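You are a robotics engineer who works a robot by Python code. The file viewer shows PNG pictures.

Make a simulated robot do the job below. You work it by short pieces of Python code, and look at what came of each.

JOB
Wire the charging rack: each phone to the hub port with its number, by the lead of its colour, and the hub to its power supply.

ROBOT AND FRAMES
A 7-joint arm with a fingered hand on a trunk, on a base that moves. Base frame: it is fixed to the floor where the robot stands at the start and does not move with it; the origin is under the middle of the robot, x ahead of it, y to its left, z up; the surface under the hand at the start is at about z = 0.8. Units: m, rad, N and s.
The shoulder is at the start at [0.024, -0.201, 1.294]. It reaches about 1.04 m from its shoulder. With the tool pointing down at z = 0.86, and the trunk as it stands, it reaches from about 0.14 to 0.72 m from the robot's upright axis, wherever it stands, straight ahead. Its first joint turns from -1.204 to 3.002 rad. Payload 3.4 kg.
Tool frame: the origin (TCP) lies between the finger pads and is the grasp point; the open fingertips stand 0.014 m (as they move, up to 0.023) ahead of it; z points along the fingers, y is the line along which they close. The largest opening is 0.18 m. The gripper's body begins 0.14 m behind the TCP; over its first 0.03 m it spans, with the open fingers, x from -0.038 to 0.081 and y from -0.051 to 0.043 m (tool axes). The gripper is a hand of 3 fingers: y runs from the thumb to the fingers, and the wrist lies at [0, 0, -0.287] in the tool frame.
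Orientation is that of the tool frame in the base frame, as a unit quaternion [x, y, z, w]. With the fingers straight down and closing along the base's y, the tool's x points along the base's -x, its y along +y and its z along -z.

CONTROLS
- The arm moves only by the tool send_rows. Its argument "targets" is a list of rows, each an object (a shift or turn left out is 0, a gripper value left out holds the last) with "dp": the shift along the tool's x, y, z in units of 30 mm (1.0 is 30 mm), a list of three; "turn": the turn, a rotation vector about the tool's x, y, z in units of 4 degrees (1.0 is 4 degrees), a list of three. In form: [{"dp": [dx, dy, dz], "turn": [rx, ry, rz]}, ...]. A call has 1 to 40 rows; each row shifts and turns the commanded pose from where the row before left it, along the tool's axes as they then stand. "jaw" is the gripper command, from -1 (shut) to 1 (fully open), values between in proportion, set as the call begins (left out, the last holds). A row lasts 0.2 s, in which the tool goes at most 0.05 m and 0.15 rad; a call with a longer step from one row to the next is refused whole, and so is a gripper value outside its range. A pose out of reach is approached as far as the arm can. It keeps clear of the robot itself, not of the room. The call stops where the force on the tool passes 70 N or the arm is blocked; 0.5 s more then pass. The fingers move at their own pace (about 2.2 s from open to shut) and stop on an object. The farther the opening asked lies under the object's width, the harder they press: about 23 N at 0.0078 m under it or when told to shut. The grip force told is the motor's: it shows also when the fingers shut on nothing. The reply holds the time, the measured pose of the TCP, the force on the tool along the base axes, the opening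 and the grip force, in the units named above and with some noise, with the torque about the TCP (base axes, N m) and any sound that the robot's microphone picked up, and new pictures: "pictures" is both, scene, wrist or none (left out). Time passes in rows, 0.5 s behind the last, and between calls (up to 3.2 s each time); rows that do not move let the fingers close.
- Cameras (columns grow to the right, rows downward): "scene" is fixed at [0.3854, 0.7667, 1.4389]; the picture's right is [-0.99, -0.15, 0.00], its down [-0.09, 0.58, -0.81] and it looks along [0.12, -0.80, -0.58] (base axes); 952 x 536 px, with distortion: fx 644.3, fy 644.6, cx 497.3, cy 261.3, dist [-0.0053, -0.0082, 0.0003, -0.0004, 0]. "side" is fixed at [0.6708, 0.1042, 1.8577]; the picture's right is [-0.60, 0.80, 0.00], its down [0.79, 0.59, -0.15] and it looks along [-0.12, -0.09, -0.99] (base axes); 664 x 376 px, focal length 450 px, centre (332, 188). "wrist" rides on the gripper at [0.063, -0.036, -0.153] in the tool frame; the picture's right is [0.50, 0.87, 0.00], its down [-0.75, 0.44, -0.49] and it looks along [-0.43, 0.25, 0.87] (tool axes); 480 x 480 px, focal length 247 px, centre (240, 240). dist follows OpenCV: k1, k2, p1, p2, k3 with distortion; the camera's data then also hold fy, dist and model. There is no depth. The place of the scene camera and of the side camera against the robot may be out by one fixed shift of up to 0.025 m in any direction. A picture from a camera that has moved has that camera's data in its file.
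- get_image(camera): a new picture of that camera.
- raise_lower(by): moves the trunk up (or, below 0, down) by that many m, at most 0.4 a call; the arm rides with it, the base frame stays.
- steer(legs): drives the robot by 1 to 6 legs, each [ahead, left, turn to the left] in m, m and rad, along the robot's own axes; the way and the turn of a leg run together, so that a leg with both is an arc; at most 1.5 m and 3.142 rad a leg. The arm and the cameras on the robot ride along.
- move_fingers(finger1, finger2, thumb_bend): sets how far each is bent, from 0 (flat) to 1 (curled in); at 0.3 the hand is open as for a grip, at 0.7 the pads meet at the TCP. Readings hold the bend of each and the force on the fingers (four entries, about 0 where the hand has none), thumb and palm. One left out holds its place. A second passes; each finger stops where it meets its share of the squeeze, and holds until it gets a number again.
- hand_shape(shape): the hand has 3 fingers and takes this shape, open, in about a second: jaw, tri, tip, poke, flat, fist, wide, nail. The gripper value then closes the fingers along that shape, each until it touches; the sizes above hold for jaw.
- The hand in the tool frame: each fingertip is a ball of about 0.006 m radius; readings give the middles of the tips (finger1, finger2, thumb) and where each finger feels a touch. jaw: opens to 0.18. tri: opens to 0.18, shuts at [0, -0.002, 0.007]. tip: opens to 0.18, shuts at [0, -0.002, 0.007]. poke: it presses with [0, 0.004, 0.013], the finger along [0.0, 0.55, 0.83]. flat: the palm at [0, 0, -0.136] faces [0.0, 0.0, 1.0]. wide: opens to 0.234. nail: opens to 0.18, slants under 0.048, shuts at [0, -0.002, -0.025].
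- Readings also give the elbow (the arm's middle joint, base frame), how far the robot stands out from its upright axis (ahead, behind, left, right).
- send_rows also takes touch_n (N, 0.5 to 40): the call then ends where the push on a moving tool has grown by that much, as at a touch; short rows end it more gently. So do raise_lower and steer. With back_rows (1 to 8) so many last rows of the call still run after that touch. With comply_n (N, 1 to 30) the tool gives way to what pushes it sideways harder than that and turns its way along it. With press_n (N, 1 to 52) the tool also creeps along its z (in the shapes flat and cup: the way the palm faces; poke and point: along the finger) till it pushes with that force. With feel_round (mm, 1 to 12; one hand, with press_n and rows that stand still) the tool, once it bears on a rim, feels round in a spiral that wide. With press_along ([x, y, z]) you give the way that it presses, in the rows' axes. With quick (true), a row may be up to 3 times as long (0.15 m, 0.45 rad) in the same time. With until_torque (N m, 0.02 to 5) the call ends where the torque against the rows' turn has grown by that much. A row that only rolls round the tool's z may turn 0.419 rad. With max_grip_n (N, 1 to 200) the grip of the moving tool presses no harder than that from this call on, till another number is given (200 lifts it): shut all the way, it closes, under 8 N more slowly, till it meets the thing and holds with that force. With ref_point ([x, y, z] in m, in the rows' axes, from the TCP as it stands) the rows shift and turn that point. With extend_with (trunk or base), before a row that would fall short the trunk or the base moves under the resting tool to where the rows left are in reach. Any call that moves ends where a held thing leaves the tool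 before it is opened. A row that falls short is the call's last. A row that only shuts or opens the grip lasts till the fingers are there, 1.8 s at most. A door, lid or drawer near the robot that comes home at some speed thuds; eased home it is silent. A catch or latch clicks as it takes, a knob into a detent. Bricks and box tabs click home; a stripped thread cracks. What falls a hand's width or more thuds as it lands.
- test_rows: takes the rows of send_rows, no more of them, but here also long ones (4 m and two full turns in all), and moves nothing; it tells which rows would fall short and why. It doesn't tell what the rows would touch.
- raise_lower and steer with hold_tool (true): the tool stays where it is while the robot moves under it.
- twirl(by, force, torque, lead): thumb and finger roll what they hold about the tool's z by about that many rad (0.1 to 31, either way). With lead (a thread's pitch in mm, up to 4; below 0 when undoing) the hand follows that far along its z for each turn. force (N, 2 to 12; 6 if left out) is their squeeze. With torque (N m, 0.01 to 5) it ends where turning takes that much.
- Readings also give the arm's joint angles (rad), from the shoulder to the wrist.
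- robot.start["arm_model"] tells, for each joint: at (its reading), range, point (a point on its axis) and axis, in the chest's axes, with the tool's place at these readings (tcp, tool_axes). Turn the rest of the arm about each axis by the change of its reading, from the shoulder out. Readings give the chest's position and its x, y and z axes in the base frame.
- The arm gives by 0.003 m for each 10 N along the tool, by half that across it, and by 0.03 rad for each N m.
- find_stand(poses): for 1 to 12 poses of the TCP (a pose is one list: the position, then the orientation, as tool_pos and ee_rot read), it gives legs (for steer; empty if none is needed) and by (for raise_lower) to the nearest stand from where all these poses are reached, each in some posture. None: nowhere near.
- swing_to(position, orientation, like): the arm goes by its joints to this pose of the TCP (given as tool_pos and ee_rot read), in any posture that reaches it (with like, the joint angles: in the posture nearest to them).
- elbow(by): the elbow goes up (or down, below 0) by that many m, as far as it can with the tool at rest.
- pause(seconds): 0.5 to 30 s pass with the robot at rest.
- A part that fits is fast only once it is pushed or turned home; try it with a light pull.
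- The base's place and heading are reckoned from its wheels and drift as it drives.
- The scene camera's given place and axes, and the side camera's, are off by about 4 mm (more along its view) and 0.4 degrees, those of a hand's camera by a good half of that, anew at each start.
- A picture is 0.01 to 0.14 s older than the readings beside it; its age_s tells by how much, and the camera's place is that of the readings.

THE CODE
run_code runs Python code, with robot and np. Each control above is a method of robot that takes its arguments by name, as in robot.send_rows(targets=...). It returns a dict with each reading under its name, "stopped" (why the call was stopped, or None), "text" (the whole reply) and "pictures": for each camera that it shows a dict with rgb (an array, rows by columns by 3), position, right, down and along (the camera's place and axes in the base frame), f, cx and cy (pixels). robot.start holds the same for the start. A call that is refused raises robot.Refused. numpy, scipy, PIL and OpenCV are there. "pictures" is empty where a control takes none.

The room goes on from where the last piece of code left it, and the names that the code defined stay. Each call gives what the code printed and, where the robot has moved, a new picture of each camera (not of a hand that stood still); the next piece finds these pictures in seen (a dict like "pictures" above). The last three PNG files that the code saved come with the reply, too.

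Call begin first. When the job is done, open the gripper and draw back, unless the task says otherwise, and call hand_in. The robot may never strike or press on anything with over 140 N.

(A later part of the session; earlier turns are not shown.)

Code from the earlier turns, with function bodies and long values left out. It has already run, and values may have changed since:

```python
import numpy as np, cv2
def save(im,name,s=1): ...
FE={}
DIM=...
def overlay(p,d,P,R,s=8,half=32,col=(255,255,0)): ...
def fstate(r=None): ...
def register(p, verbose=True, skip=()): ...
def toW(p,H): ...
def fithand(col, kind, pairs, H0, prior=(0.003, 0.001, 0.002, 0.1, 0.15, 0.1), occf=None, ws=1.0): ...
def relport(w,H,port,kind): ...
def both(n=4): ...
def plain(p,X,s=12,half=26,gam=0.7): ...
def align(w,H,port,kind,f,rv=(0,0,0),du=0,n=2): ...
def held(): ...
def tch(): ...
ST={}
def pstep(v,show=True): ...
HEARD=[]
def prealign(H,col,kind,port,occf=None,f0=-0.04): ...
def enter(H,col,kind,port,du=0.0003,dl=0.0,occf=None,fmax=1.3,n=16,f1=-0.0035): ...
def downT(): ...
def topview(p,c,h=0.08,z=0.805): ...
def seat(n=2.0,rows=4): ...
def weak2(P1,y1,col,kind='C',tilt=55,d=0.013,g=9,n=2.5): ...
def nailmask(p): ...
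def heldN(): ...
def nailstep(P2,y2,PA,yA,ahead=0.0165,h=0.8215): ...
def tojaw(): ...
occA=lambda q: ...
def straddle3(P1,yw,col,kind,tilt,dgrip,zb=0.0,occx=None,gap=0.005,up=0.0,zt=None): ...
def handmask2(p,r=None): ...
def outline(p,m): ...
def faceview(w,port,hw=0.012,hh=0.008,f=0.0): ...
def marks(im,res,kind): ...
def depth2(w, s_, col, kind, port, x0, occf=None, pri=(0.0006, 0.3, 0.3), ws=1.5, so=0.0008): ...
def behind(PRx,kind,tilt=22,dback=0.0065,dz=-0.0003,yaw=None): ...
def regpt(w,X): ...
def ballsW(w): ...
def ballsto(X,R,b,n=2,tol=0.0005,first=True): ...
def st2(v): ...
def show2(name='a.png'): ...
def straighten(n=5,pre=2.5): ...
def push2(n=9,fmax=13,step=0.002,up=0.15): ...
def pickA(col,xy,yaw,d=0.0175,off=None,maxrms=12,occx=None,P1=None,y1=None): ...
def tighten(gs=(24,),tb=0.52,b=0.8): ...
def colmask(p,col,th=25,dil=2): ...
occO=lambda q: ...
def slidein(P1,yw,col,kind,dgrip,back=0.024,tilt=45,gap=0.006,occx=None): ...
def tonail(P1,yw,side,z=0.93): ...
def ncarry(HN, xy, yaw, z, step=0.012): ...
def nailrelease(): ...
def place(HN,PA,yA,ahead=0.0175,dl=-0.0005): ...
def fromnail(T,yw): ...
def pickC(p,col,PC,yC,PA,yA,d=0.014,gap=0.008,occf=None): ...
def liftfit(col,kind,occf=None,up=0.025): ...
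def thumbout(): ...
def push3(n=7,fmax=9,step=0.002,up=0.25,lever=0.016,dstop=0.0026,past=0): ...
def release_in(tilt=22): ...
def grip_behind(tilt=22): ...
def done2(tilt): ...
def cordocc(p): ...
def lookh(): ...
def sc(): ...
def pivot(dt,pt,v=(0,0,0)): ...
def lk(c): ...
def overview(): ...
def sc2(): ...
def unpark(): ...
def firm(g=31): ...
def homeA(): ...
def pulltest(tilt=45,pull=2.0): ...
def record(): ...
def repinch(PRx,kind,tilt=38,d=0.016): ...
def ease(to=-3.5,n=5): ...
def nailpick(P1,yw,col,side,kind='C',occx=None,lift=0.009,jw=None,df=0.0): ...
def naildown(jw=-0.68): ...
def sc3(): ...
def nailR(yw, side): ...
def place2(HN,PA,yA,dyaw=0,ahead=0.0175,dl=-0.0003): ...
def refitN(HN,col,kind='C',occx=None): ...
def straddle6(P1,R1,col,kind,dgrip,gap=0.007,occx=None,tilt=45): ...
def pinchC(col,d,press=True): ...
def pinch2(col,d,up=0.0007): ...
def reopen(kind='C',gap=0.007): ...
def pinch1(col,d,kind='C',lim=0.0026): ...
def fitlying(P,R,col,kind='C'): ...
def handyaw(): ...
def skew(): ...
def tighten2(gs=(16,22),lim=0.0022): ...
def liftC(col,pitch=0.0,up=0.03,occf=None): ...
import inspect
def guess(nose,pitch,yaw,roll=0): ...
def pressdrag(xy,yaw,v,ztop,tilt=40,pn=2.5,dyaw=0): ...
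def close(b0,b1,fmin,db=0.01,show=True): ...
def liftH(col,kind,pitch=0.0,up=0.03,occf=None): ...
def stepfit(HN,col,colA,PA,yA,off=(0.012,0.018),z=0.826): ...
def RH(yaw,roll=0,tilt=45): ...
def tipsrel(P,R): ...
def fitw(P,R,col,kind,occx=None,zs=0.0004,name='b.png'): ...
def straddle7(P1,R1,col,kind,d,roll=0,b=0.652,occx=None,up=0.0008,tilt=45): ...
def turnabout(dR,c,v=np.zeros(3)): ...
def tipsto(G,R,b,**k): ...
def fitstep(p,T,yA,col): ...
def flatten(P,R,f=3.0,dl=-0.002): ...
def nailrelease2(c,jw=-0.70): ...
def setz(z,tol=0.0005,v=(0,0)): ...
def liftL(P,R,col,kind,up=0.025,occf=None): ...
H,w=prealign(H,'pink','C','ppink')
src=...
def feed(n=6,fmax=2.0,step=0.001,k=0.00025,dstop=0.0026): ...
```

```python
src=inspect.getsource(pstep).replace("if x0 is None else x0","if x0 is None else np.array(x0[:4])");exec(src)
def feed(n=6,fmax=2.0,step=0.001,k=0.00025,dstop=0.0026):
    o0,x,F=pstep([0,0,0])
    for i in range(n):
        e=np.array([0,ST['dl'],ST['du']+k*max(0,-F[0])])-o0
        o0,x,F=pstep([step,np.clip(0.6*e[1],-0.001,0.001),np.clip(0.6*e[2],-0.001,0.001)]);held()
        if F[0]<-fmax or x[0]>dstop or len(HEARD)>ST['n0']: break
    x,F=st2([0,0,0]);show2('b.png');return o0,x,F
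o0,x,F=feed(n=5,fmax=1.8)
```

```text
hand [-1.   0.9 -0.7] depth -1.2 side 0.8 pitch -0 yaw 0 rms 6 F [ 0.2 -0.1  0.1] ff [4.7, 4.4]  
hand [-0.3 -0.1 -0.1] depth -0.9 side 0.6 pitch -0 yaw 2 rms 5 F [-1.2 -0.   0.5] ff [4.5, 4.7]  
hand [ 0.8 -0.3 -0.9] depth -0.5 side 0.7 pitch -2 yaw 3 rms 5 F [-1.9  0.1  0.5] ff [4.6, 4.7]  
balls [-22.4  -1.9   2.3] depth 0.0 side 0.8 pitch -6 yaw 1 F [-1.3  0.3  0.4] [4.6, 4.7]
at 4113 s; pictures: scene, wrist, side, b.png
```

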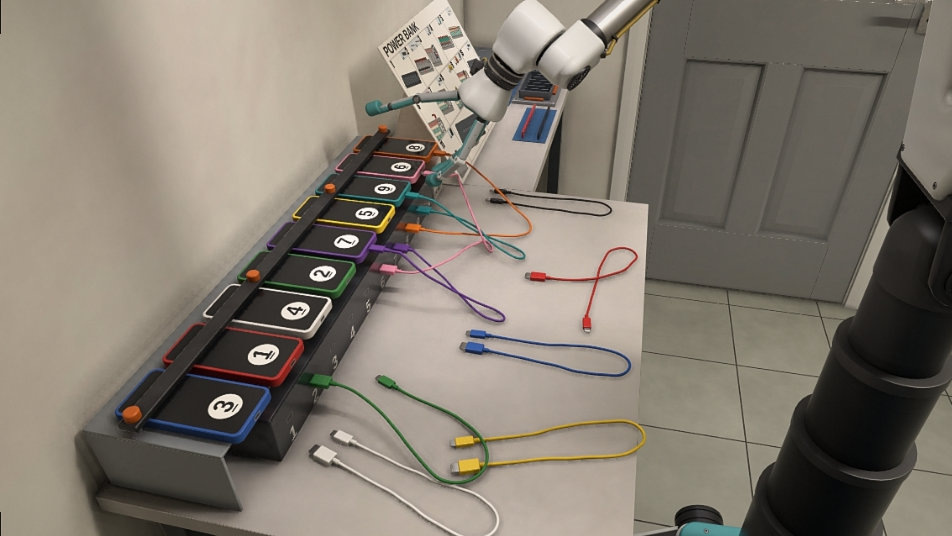

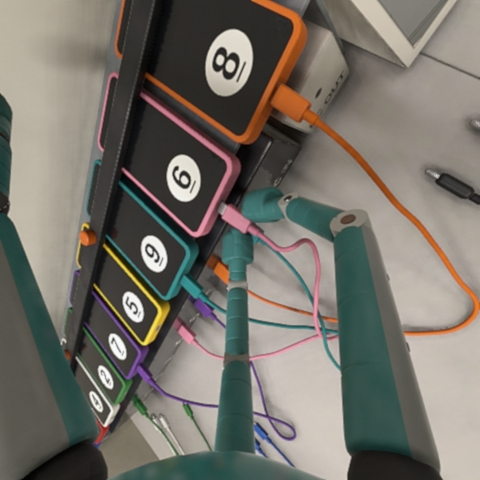

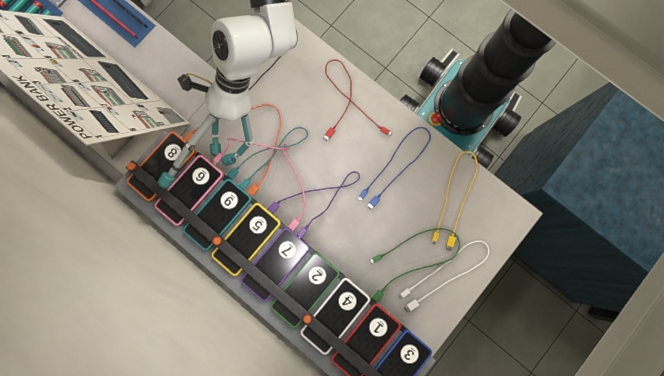

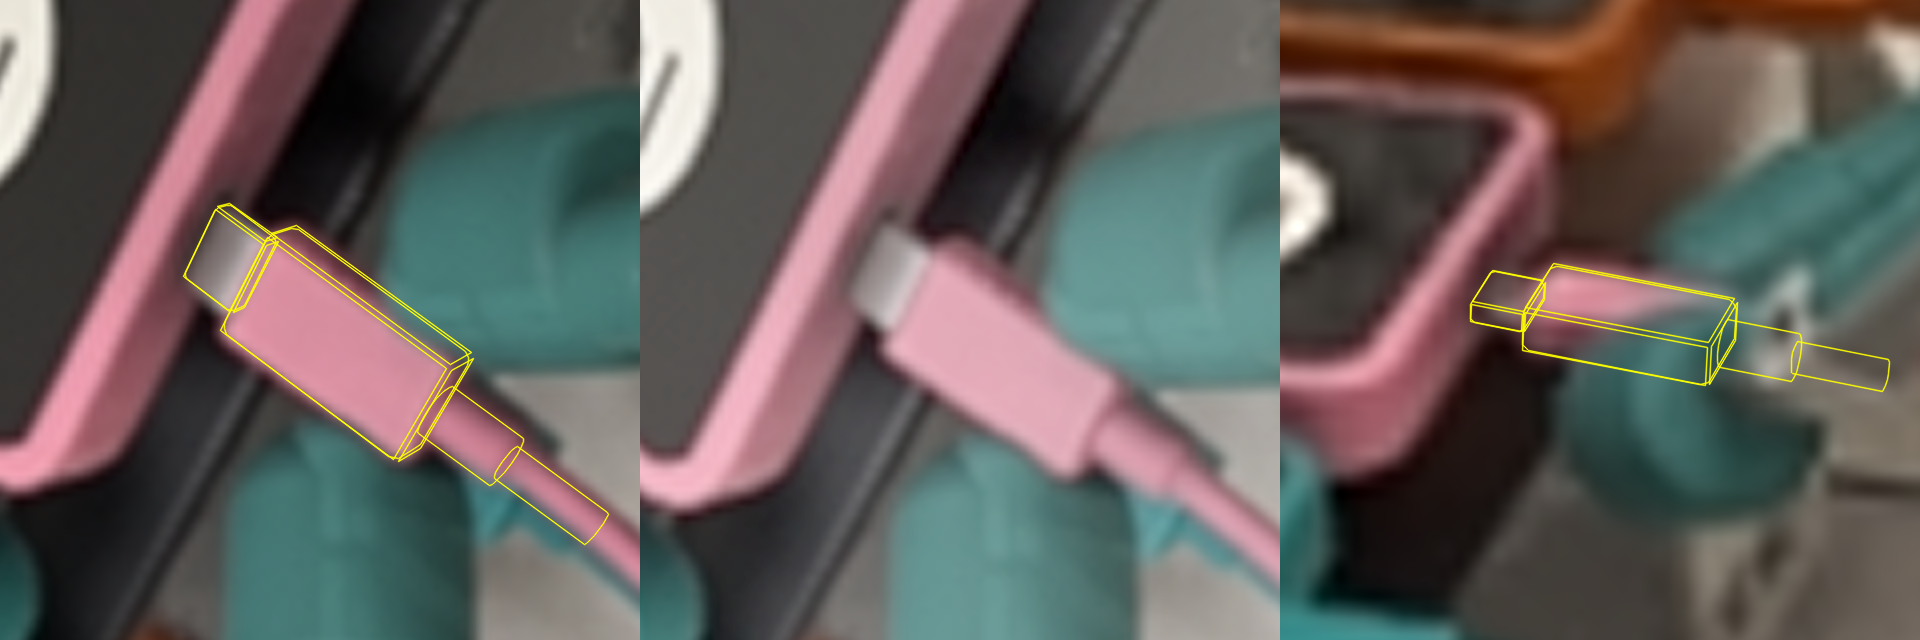

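```python
import inspect
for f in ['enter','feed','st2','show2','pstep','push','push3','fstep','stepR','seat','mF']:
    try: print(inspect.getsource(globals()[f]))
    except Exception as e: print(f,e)
show2('b.png')
```

```text
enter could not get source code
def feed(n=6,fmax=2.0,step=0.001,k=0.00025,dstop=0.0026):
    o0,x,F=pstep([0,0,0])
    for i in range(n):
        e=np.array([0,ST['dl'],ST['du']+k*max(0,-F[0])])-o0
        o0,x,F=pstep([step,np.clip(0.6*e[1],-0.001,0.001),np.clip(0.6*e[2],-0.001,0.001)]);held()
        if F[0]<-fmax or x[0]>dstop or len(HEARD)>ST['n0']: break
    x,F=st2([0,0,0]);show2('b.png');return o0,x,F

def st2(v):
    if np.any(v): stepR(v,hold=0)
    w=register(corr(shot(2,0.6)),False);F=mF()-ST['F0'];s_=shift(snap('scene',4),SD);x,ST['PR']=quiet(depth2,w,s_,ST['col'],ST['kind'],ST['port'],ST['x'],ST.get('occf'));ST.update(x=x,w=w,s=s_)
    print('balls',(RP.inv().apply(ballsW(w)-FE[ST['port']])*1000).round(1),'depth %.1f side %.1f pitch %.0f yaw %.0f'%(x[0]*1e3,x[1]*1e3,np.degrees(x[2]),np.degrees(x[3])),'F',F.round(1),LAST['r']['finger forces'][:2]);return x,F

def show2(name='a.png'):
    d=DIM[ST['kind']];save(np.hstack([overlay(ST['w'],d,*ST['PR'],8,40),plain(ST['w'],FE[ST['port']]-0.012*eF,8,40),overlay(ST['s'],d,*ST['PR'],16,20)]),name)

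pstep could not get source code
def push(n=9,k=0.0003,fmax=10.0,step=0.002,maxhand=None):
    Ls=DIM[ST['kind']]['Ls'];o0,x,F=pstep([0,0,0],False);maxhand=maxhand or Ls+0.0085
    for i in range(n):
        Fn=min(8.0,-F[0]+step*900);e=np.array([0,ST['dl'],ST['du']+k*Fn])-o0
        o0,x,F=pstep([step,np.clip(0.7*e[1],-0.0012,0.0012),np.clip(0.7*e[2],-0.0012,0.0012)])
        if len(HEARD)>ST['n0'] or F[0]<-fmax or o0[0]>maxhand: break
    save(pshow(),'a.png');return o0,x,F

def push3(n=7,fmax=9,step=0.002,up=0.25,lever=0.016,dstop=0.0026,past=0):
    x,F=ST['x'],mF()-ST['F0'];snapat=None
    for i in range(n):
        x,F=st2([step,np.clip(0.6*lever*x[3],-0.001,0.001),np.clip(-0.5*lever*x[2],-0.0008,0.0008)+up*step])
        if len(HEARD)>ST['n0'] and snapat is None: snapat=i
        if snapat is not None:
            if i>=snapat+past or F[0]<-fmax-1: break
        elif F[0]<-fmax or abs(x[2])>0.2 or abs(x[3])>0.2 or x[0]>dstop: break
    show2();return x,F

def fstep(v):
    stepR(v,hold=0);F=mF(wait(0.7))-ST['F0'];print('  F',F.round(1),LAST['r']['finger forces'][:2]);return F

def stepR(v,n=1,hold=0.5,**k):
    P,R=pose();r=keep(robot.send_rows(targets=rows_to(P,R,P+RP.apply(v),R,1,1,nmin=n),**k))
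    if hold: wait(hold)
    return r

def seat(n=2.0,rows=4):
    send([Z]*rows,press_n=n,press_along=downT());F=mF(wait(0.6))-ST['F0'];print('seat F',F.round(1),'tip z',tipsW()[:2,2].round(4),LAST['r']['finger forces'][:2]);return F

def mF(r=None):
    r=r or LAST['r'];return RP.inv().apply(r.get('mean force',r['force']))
at 4113 s; pictures: b.png
```

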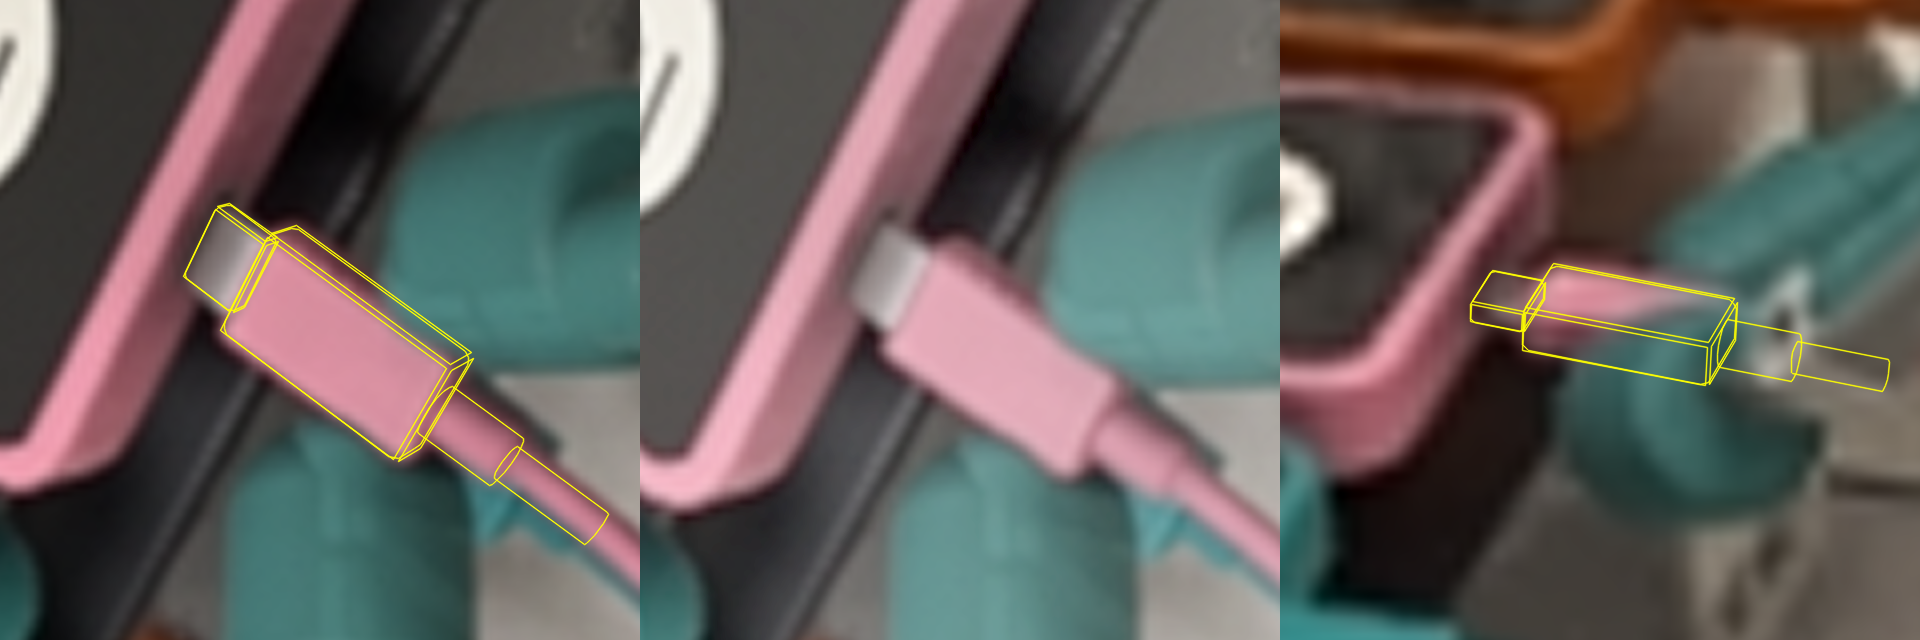

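```python
o0,x,F=pstep([-0.002,0,0]);o0,x,F=pstep([-0.002,0,0]);o0,x,F=pstep([-0.0015,0,0]);held()
w,s_=both()
Hn=fithand('pink','C',[(w,s_)],H,prior=(0.002,0.001,0.002,0.1,0.1,0.1));relport(w,Hn,'ppink','C')
ph=plain(w,FE['ppink'],20,22)
save(np.hstack([ph,overlay(w,DIM['C'],*toW(w,Hn),20,22) if False else ph]),'a.png')
print(DIM['C'],FE['ppink'])
```

```text
hand [-1.4 -0.  -1.3] depth -1.9 side 0.8 pitch -1 yaw 2 rms 6 F [ 0.1 -0.1  0.1] ff [4.3, 4.4]  
hand [-3.5 -0.8 -0.9] depth -4.2 side -0.4 pitch -1 yaw 1 rms 5 F [ 0.2 -0.1  0.2] ff [4.3, 4.4]  
hand [-4.7 -0.7 -0.9] depth -5.3 side -0.2 pitch -1 yaw 1 rms 5 F [0.  0.1 0.4] ff [4.3, 4.3]  
reg ['dcout', 'pyellow', 'Lteal', 'Lpink', 'Lorange'] shift mm [0.1 0.9 1.2] res px 0.18
in hand: d(f,l,u) mm [-0.2  0.8 -0.5] roll,pitch,yaw [-0.4  0.5  1.6] +- [0.23 0.24 0.37] [2.5 1.2 0.8] rms 6.7
nose to ppink (f,l,u) mm [-4.81  0.35 -1.38] roll,pitch,yaw [-0.2  0.4  1.3]
{'L': 0.0212, 'W': 0.0112, 'H': 0.0055, 'Ls': 0.0062, 'ws': 0.008, 'hs': 0.0026, 'Lr': 0.008, 'rr': 0.0026, 'e': 0.001} [ 0.6732 -0.2205  0.897 ]
at 4118 s; pictures: scene, wrist, side, a.png
```

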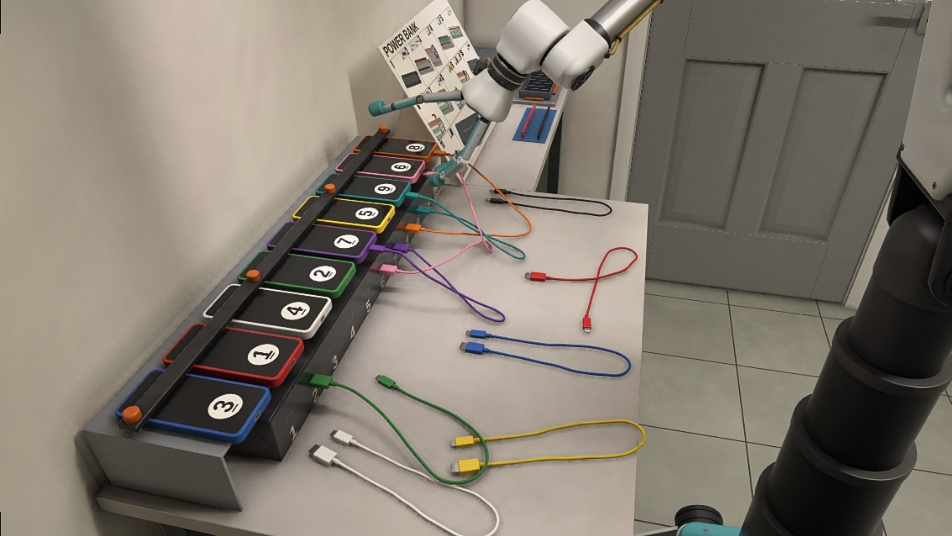

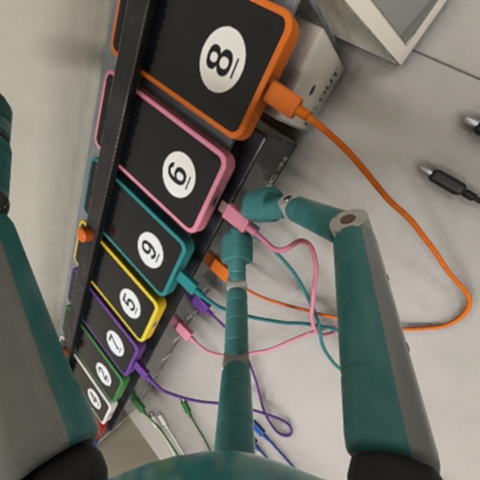

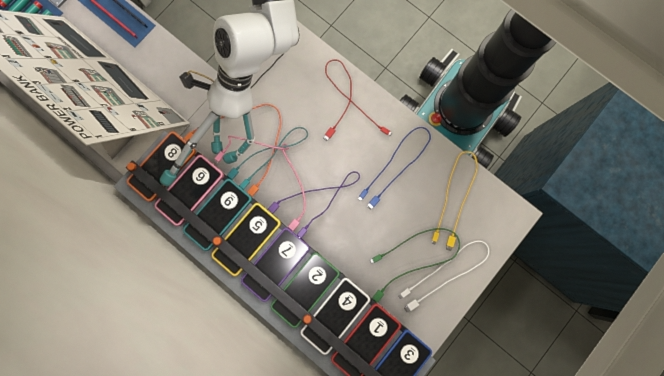

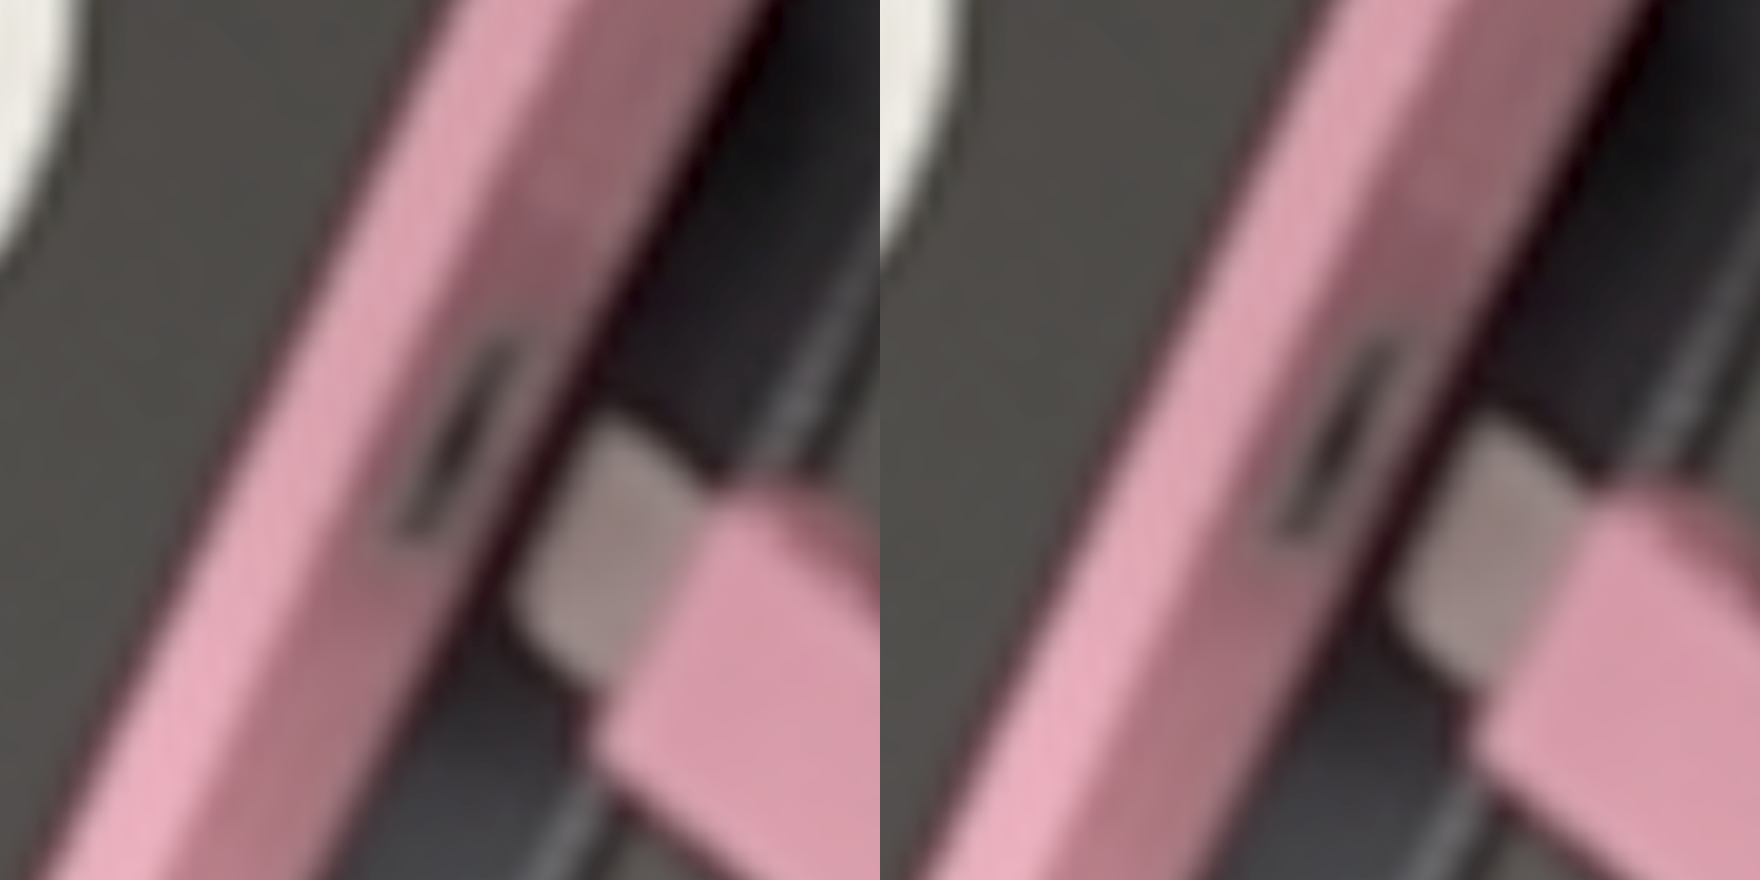

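```python
import dis
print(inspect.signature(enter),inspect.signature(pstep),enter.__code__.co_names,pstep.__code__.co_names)
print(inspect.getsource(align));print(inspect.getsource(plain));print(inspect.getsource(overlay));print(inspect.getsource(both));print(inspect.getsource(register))
def portov(w,port,kind,z=20,h=22,extra=None):
    im=plain(w,FE[port],z,h).copy()
    return im
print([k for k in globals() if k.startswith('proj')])
```

```text
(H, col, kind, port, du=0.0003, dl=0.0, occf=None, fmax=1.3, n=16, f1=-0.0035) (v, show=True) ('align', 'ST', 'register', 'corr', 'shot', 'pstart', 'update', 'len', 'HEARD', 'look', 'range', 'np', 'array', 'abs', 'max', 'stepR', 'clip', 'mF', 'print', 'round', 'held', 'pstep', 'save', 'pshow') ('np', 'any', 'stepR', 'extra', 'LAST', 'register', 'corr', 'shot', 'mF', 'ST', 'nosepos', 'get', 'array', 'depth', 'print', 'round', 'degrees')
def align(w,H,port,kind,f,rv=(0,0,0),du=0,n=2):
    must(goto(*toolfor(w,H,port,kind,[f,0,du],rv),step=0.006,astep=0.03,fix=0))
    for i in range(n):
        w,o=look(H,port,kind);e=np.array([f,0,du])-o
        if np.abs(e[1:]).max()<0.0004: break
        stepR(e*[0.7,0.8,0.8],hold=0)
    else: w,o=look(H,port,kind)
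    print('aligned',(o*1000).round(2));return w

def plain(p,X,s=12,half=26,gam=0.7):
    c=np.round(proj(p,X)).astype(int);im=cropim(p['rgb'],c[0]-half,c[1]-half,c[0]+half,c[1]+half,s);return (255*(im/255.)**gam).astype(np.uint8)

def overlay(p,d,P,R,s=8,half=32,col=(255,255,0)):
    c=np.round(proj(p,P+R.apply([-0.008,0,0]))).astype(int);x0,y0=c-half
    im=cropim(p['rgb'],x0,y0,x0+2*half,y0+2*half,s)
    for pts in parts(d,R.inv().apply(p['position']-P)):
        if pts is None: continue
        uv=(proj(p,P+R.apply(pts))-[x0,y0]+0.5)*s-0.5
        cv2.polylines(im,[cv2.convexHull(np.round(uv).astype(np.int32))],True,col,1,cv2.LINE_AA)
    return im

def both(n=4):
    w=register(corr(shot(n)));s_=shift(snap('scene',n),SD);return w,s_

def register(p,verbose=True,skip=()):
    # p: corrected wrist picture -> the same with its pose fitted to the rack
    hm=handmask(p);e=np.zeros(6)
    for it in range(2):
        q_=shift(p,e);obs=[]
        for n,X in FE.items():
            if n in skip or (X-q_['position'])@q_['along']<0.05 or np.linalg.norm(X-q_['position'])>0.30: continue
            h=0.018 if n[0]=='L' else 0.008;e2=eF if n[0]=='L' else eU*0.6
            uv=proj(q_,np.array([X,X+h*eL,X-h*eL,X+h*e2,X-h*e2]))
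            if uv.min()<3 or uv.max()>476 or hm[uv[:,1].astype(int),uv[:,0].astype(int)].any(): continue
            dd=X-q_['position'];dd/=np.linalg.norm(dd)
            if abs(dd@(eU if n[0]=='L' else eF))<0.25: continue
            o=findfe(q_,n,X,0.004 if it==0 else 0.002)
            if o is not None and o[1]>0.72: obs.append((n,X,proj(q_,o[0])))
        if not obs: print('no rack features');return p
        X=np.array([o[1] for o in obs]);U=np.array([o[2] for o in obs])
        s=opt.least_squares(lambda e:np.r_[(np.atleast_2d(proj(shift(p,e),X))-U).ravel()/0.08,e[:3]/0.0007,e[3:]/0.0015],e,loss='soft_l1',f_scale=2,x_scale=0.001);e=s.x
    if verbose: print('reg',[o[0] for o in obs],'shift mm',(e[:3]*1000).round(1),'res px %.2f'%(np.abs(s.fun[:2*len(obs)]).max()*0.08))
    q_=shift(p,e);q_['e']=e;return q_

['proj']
at 4118 s; pictures: none, as the robot has not moved
```

```python
H=Hn
enter(H,'pink','C','ppink',du=0.0,dl=-0.0002,fmax=1.1)
x,F=st2([0,0,0]);show2('b.png')
```

```text
aligned [-3.82 -0.79  0.23]
   [-3.1 -0.   0.1] [-0.1 -0.1  0. ]
   [-2.  -0.  -0.6] [ 0.2 -0.4 -0.1]
   [-0.2  0.   0.1] [-0.7  0.1 -0.3]
   [-0.2 -0.  -0. ] [-0.2  0.1  0.2]
   [ 0.9 -0.7 -0.5] [-2.1  0.5  0.1]
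hand [ 0.9 -0.7 -0.5] depth -0.7 side -0.2 pitch -1 yaw 2 rms 5 F [-2.6  0.5  0.3] ff [4.4, 4.9]  
balls [-21.9  -0.8   1.3] depth -0.3 side -0.2 pitch -5 yaw -0 F [-2.3  0.3  0. ] [4.6, 4.9]
at 4131 s; pictures: scene, wrist, side, a.png, b.png
```

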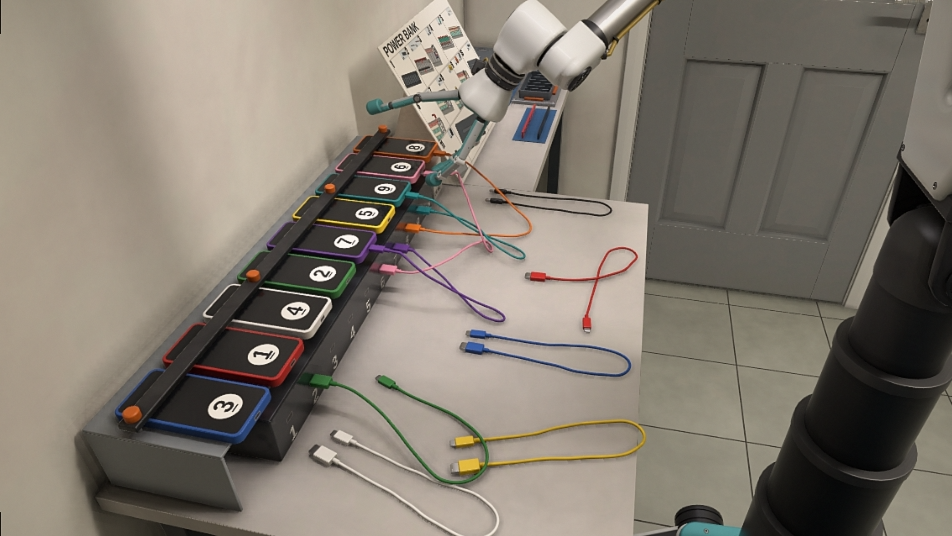

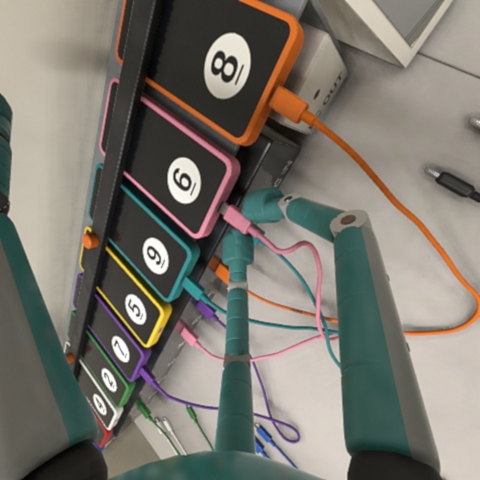

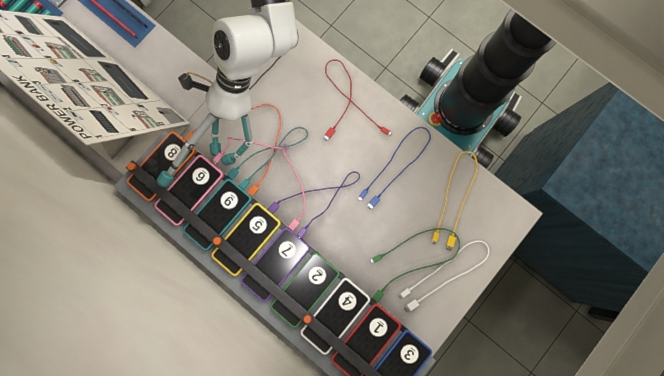

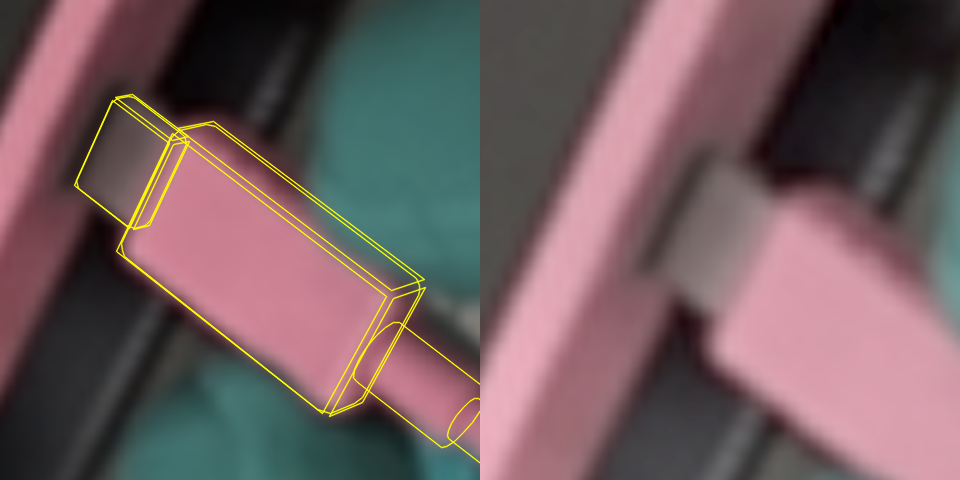

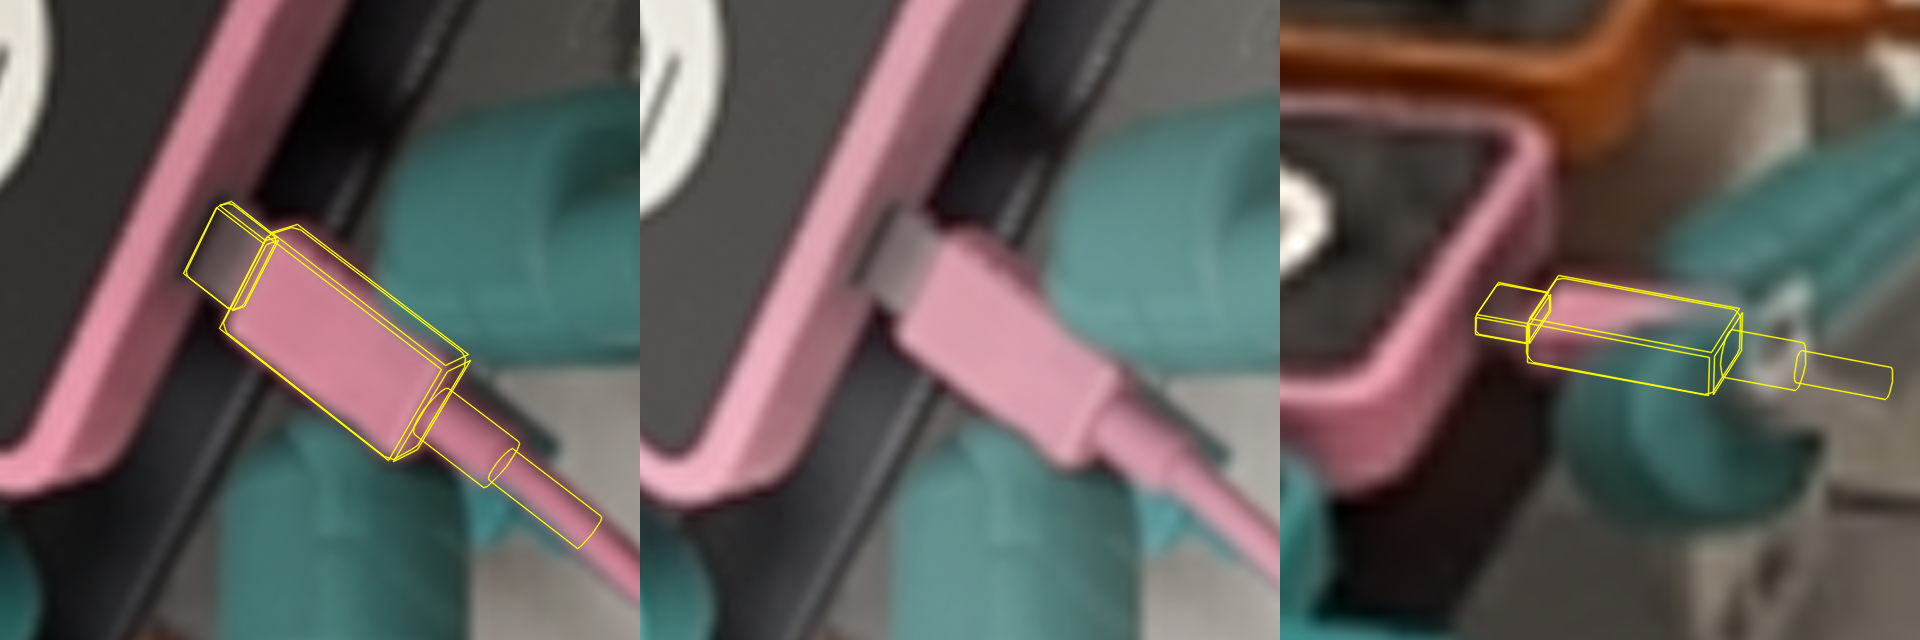

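```python
ims=[]
o0,x,F=pstep([-0.0008,0.0003,0.0006]);ims.append(plain(ST['w'],FE['ppink'],16,14))
for i in range(3):
    o0,x,F=pstep([0.0003,0,0.0005]);ims.append(plain(ST['w'],FE['ppink'],16,14))
    if x[0]>0.0006: break
save(np.hstack(ims),'a.png')
```

```text
hand [ 0.4 -0.6  0.5] depth -0.4 side -0.2 pitch 0 yaw 0 rms 5 F [-0.9  0.  -0.3] ff [4.5, 4.6]  
hand [ 0.2 -0.8  1.1] depth -0.3 side -0.2 pitch 0 yaw 0 rms 5 F [-0.5  0.2 -0. ] ff [4.3, 4.5]  
hand [0.5 0.  1.7] depth -0.1 side -0.1 pitch 2 yaw -2 rms 5 F [-1.1 -0.2 -0.1] ff [4.4, 4.4]  
hand [0.5 0.  1.7] depth -0.0 side -0.1 pitch 1 yaw -2 rms 4 F [-0.9 -0.  -0. ] ff [4.5, 4.5]
at 4136 s; pictures: scene, wrist, side, a.png
```

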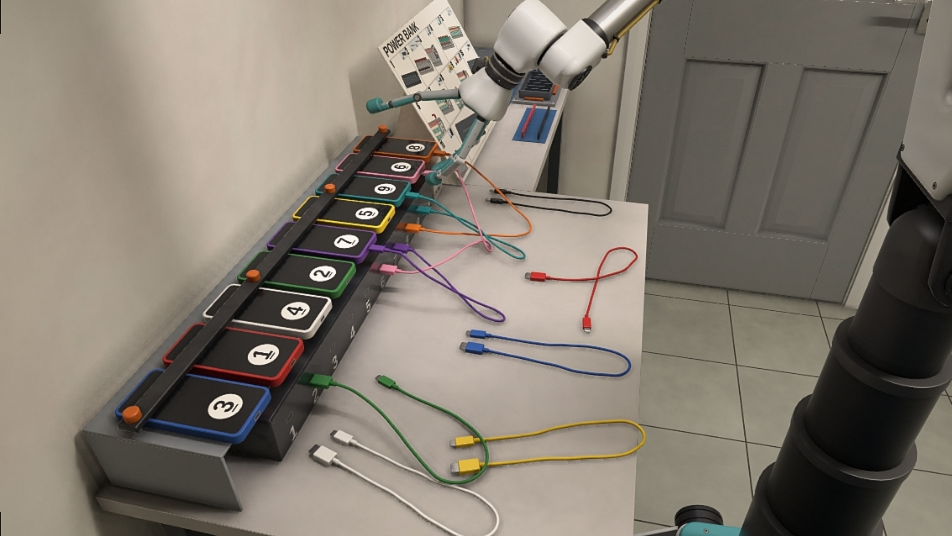

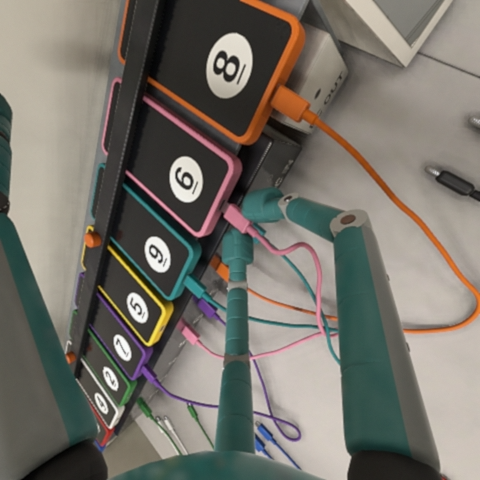

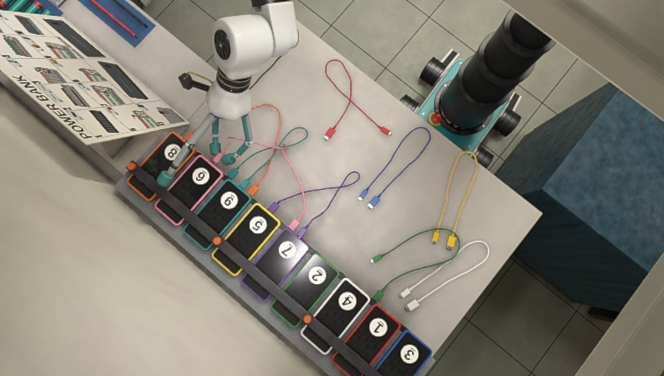

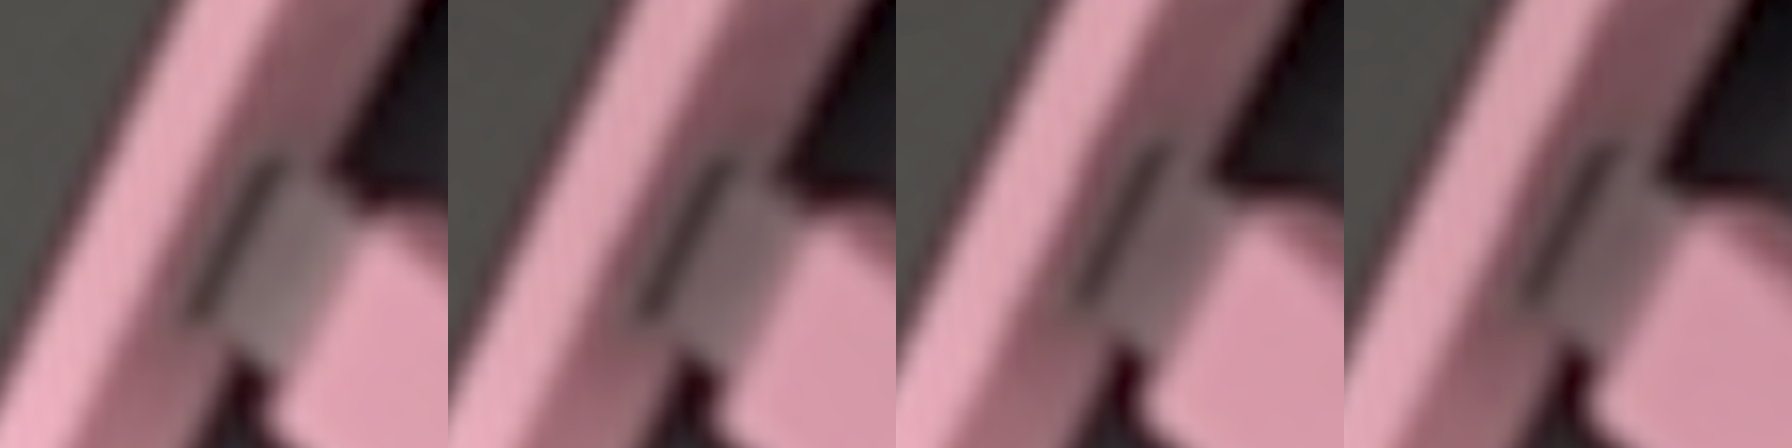

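```python
ims=[]
o0,x,F=pstep([-0.002,0,0]);o0,x,F=pstep([-0.001,0,0]);ims.append(plain(ST['w'],FE['ppink'],16,14))
w,s_=both();H2=fithand('pink','C',[(w,s_)],H,prior=(0.002,0.001,0.002,0.1,0.1,0.1));relport(w,H2,'ppink','C')
for i in range(5):
    e=np.array([0,-0.0002,0.0012])-o0
    o0,x,F=pstep([0.0009,np.clip(0.6*e[1],-0.001,0.001),np.clip(0.6*e[2],-0.001,0.001)])
    if F[0]<-0.8 or x[0]>0.001: break
    if i>=1: ims.append(plain(ST['w'],FE['ppink'],16,14))
ims.append(plain(ST['w'],FE['ppink'],16,14))
save(np.hstack(ims[-4:]),'a.png')
```

```text
hand [-0.8 -0.   2. ] depth -0.1 side 0.4 pitch 1 yaw -1 rms 5 F [ 0.5 -0.7 -0.1] ff [4.3, 4.2]  
hand [-1.9 -0.6  2.5] depth -0.9 side 0.4 pitch 1 yaw -0 rms 5 F [-0.1 -0.1 -0.1] ff [4.3, 4.1]  
reg ['dcout', 'pyellow', 'Lteal', 'Lpink', 'Lorange'] shift mm [ 0.3  1.4 -0.3] res px 0.26
in hand: d(f,l,u) mm [ 0.2  0.6 -1.9] roll,pitch,yaw [0.1 3.6 0.1] +- [0.27 0.25 0.36] [2.9 1.2 0.9] rms 8.1
nose to ppink (f,l,u) mm [-1.64  0.1   0.26] roll,pitch,yaw [0.  3.7 0.4]
hand [-0.7 -0.5  1.6] depth -0.3 side 0.2 pitch 0 yaw 0 rms 5 F [-0.7 -0.1  0.5] ff [4.3, 4.2]  
hand [-0.2 -0.6  1.2] depth -0.3 side 0.2 pitch -0 yaw 1 rms 5 F [-0.8 -0.1  0. ] ff [4.4, 4.5]
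at 4142 s; pictures: scene, wrist, side, a.png
```

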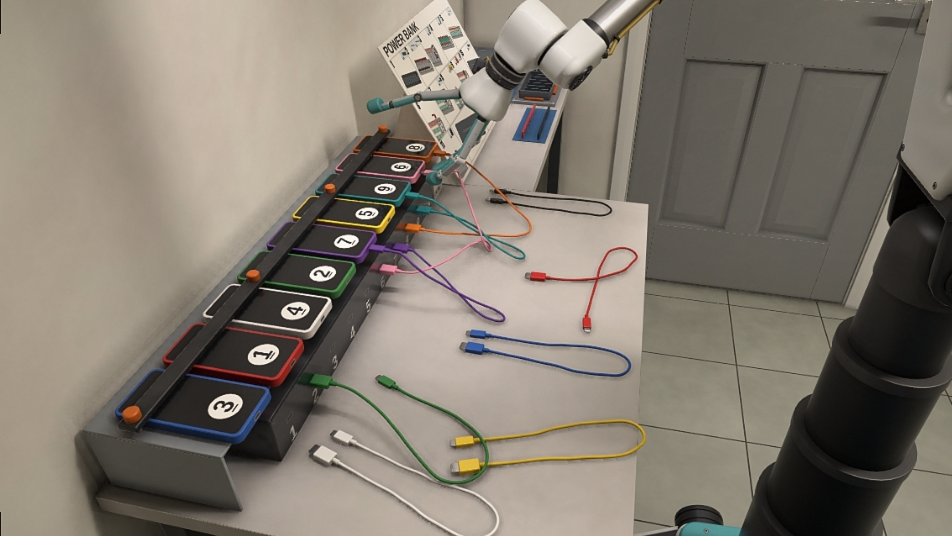

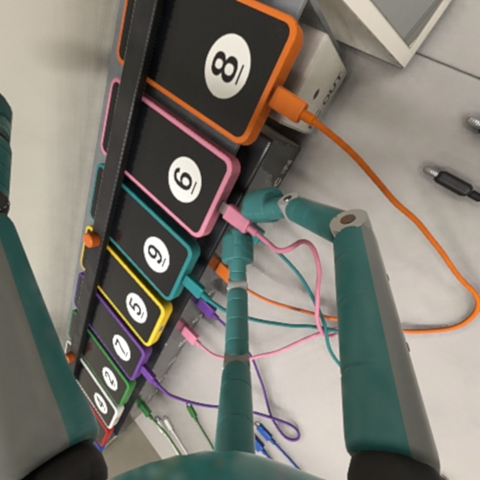

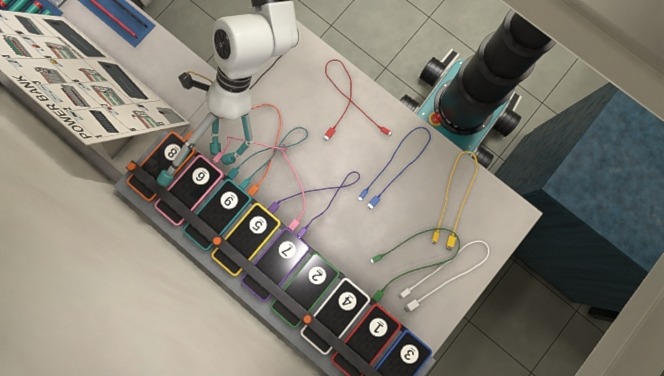

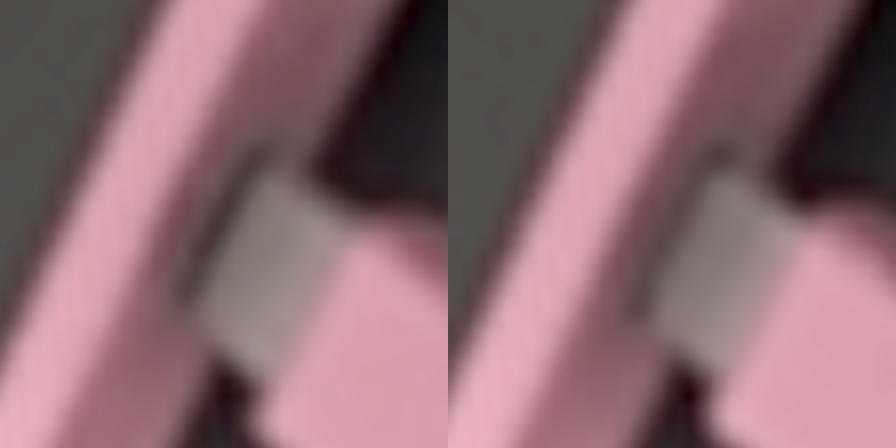

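```python
ims=[]
for i in range(6):
    x2,F=st2([0.0009,np.clip(0.5*0.02*ST['x'][3],-0.0006,0.0006)*0-0.0001,0.0002]);held()
    ims.append(plain(ST['w'],FE['ppink'],16,14))
    if F[0]<-3.6 or x2[0]>0.002 or abs(x2[2])>0.16 or abs(x2[3])>0.14: break
save(np.hstack(ims[-4:]),'a.png');show2('b.png');tch()
```

```text
balls [-22.4  -0.4   3. ] depth 0.0 side 0.3 pitch -1 yaw 1 F [-1.9 -0.1  0.2] [4.5, 4.5]
balls [-20.5  -0.8   1.8] depth 0.4 side 0.2 pitch -1 yaw 2 F [-2.1  0.2  0. ] [4.8, 4.8]
balls [-21.8  -2.5   3.3] depth 0.9 side 0.2 pitch 1 yaw -1 F [-1.9 -0.5  0.3] [4.9, 4.6]
balls [-19.7  -0.6   3.1] depth 1.2 side 0.2 pitch -0 yaw 1 F [-2.8 -0.5  0.2] [4.8, 4.8]
balls [-19.1  -1.    3.6] depth 1.0 side 0.2 pitch -0 yaw 2 F [-3.6 -0.1  0.2] [4.8, 4.9]
   touch [[5.1, 6.8, 7.0], [-7.0, 8.0, 7.0]] below centre [-0.2 -0.7] tip z [0.8988 0.8987]
at 4149 s; pictures: scene, wrist, side, a.png, b.png
```

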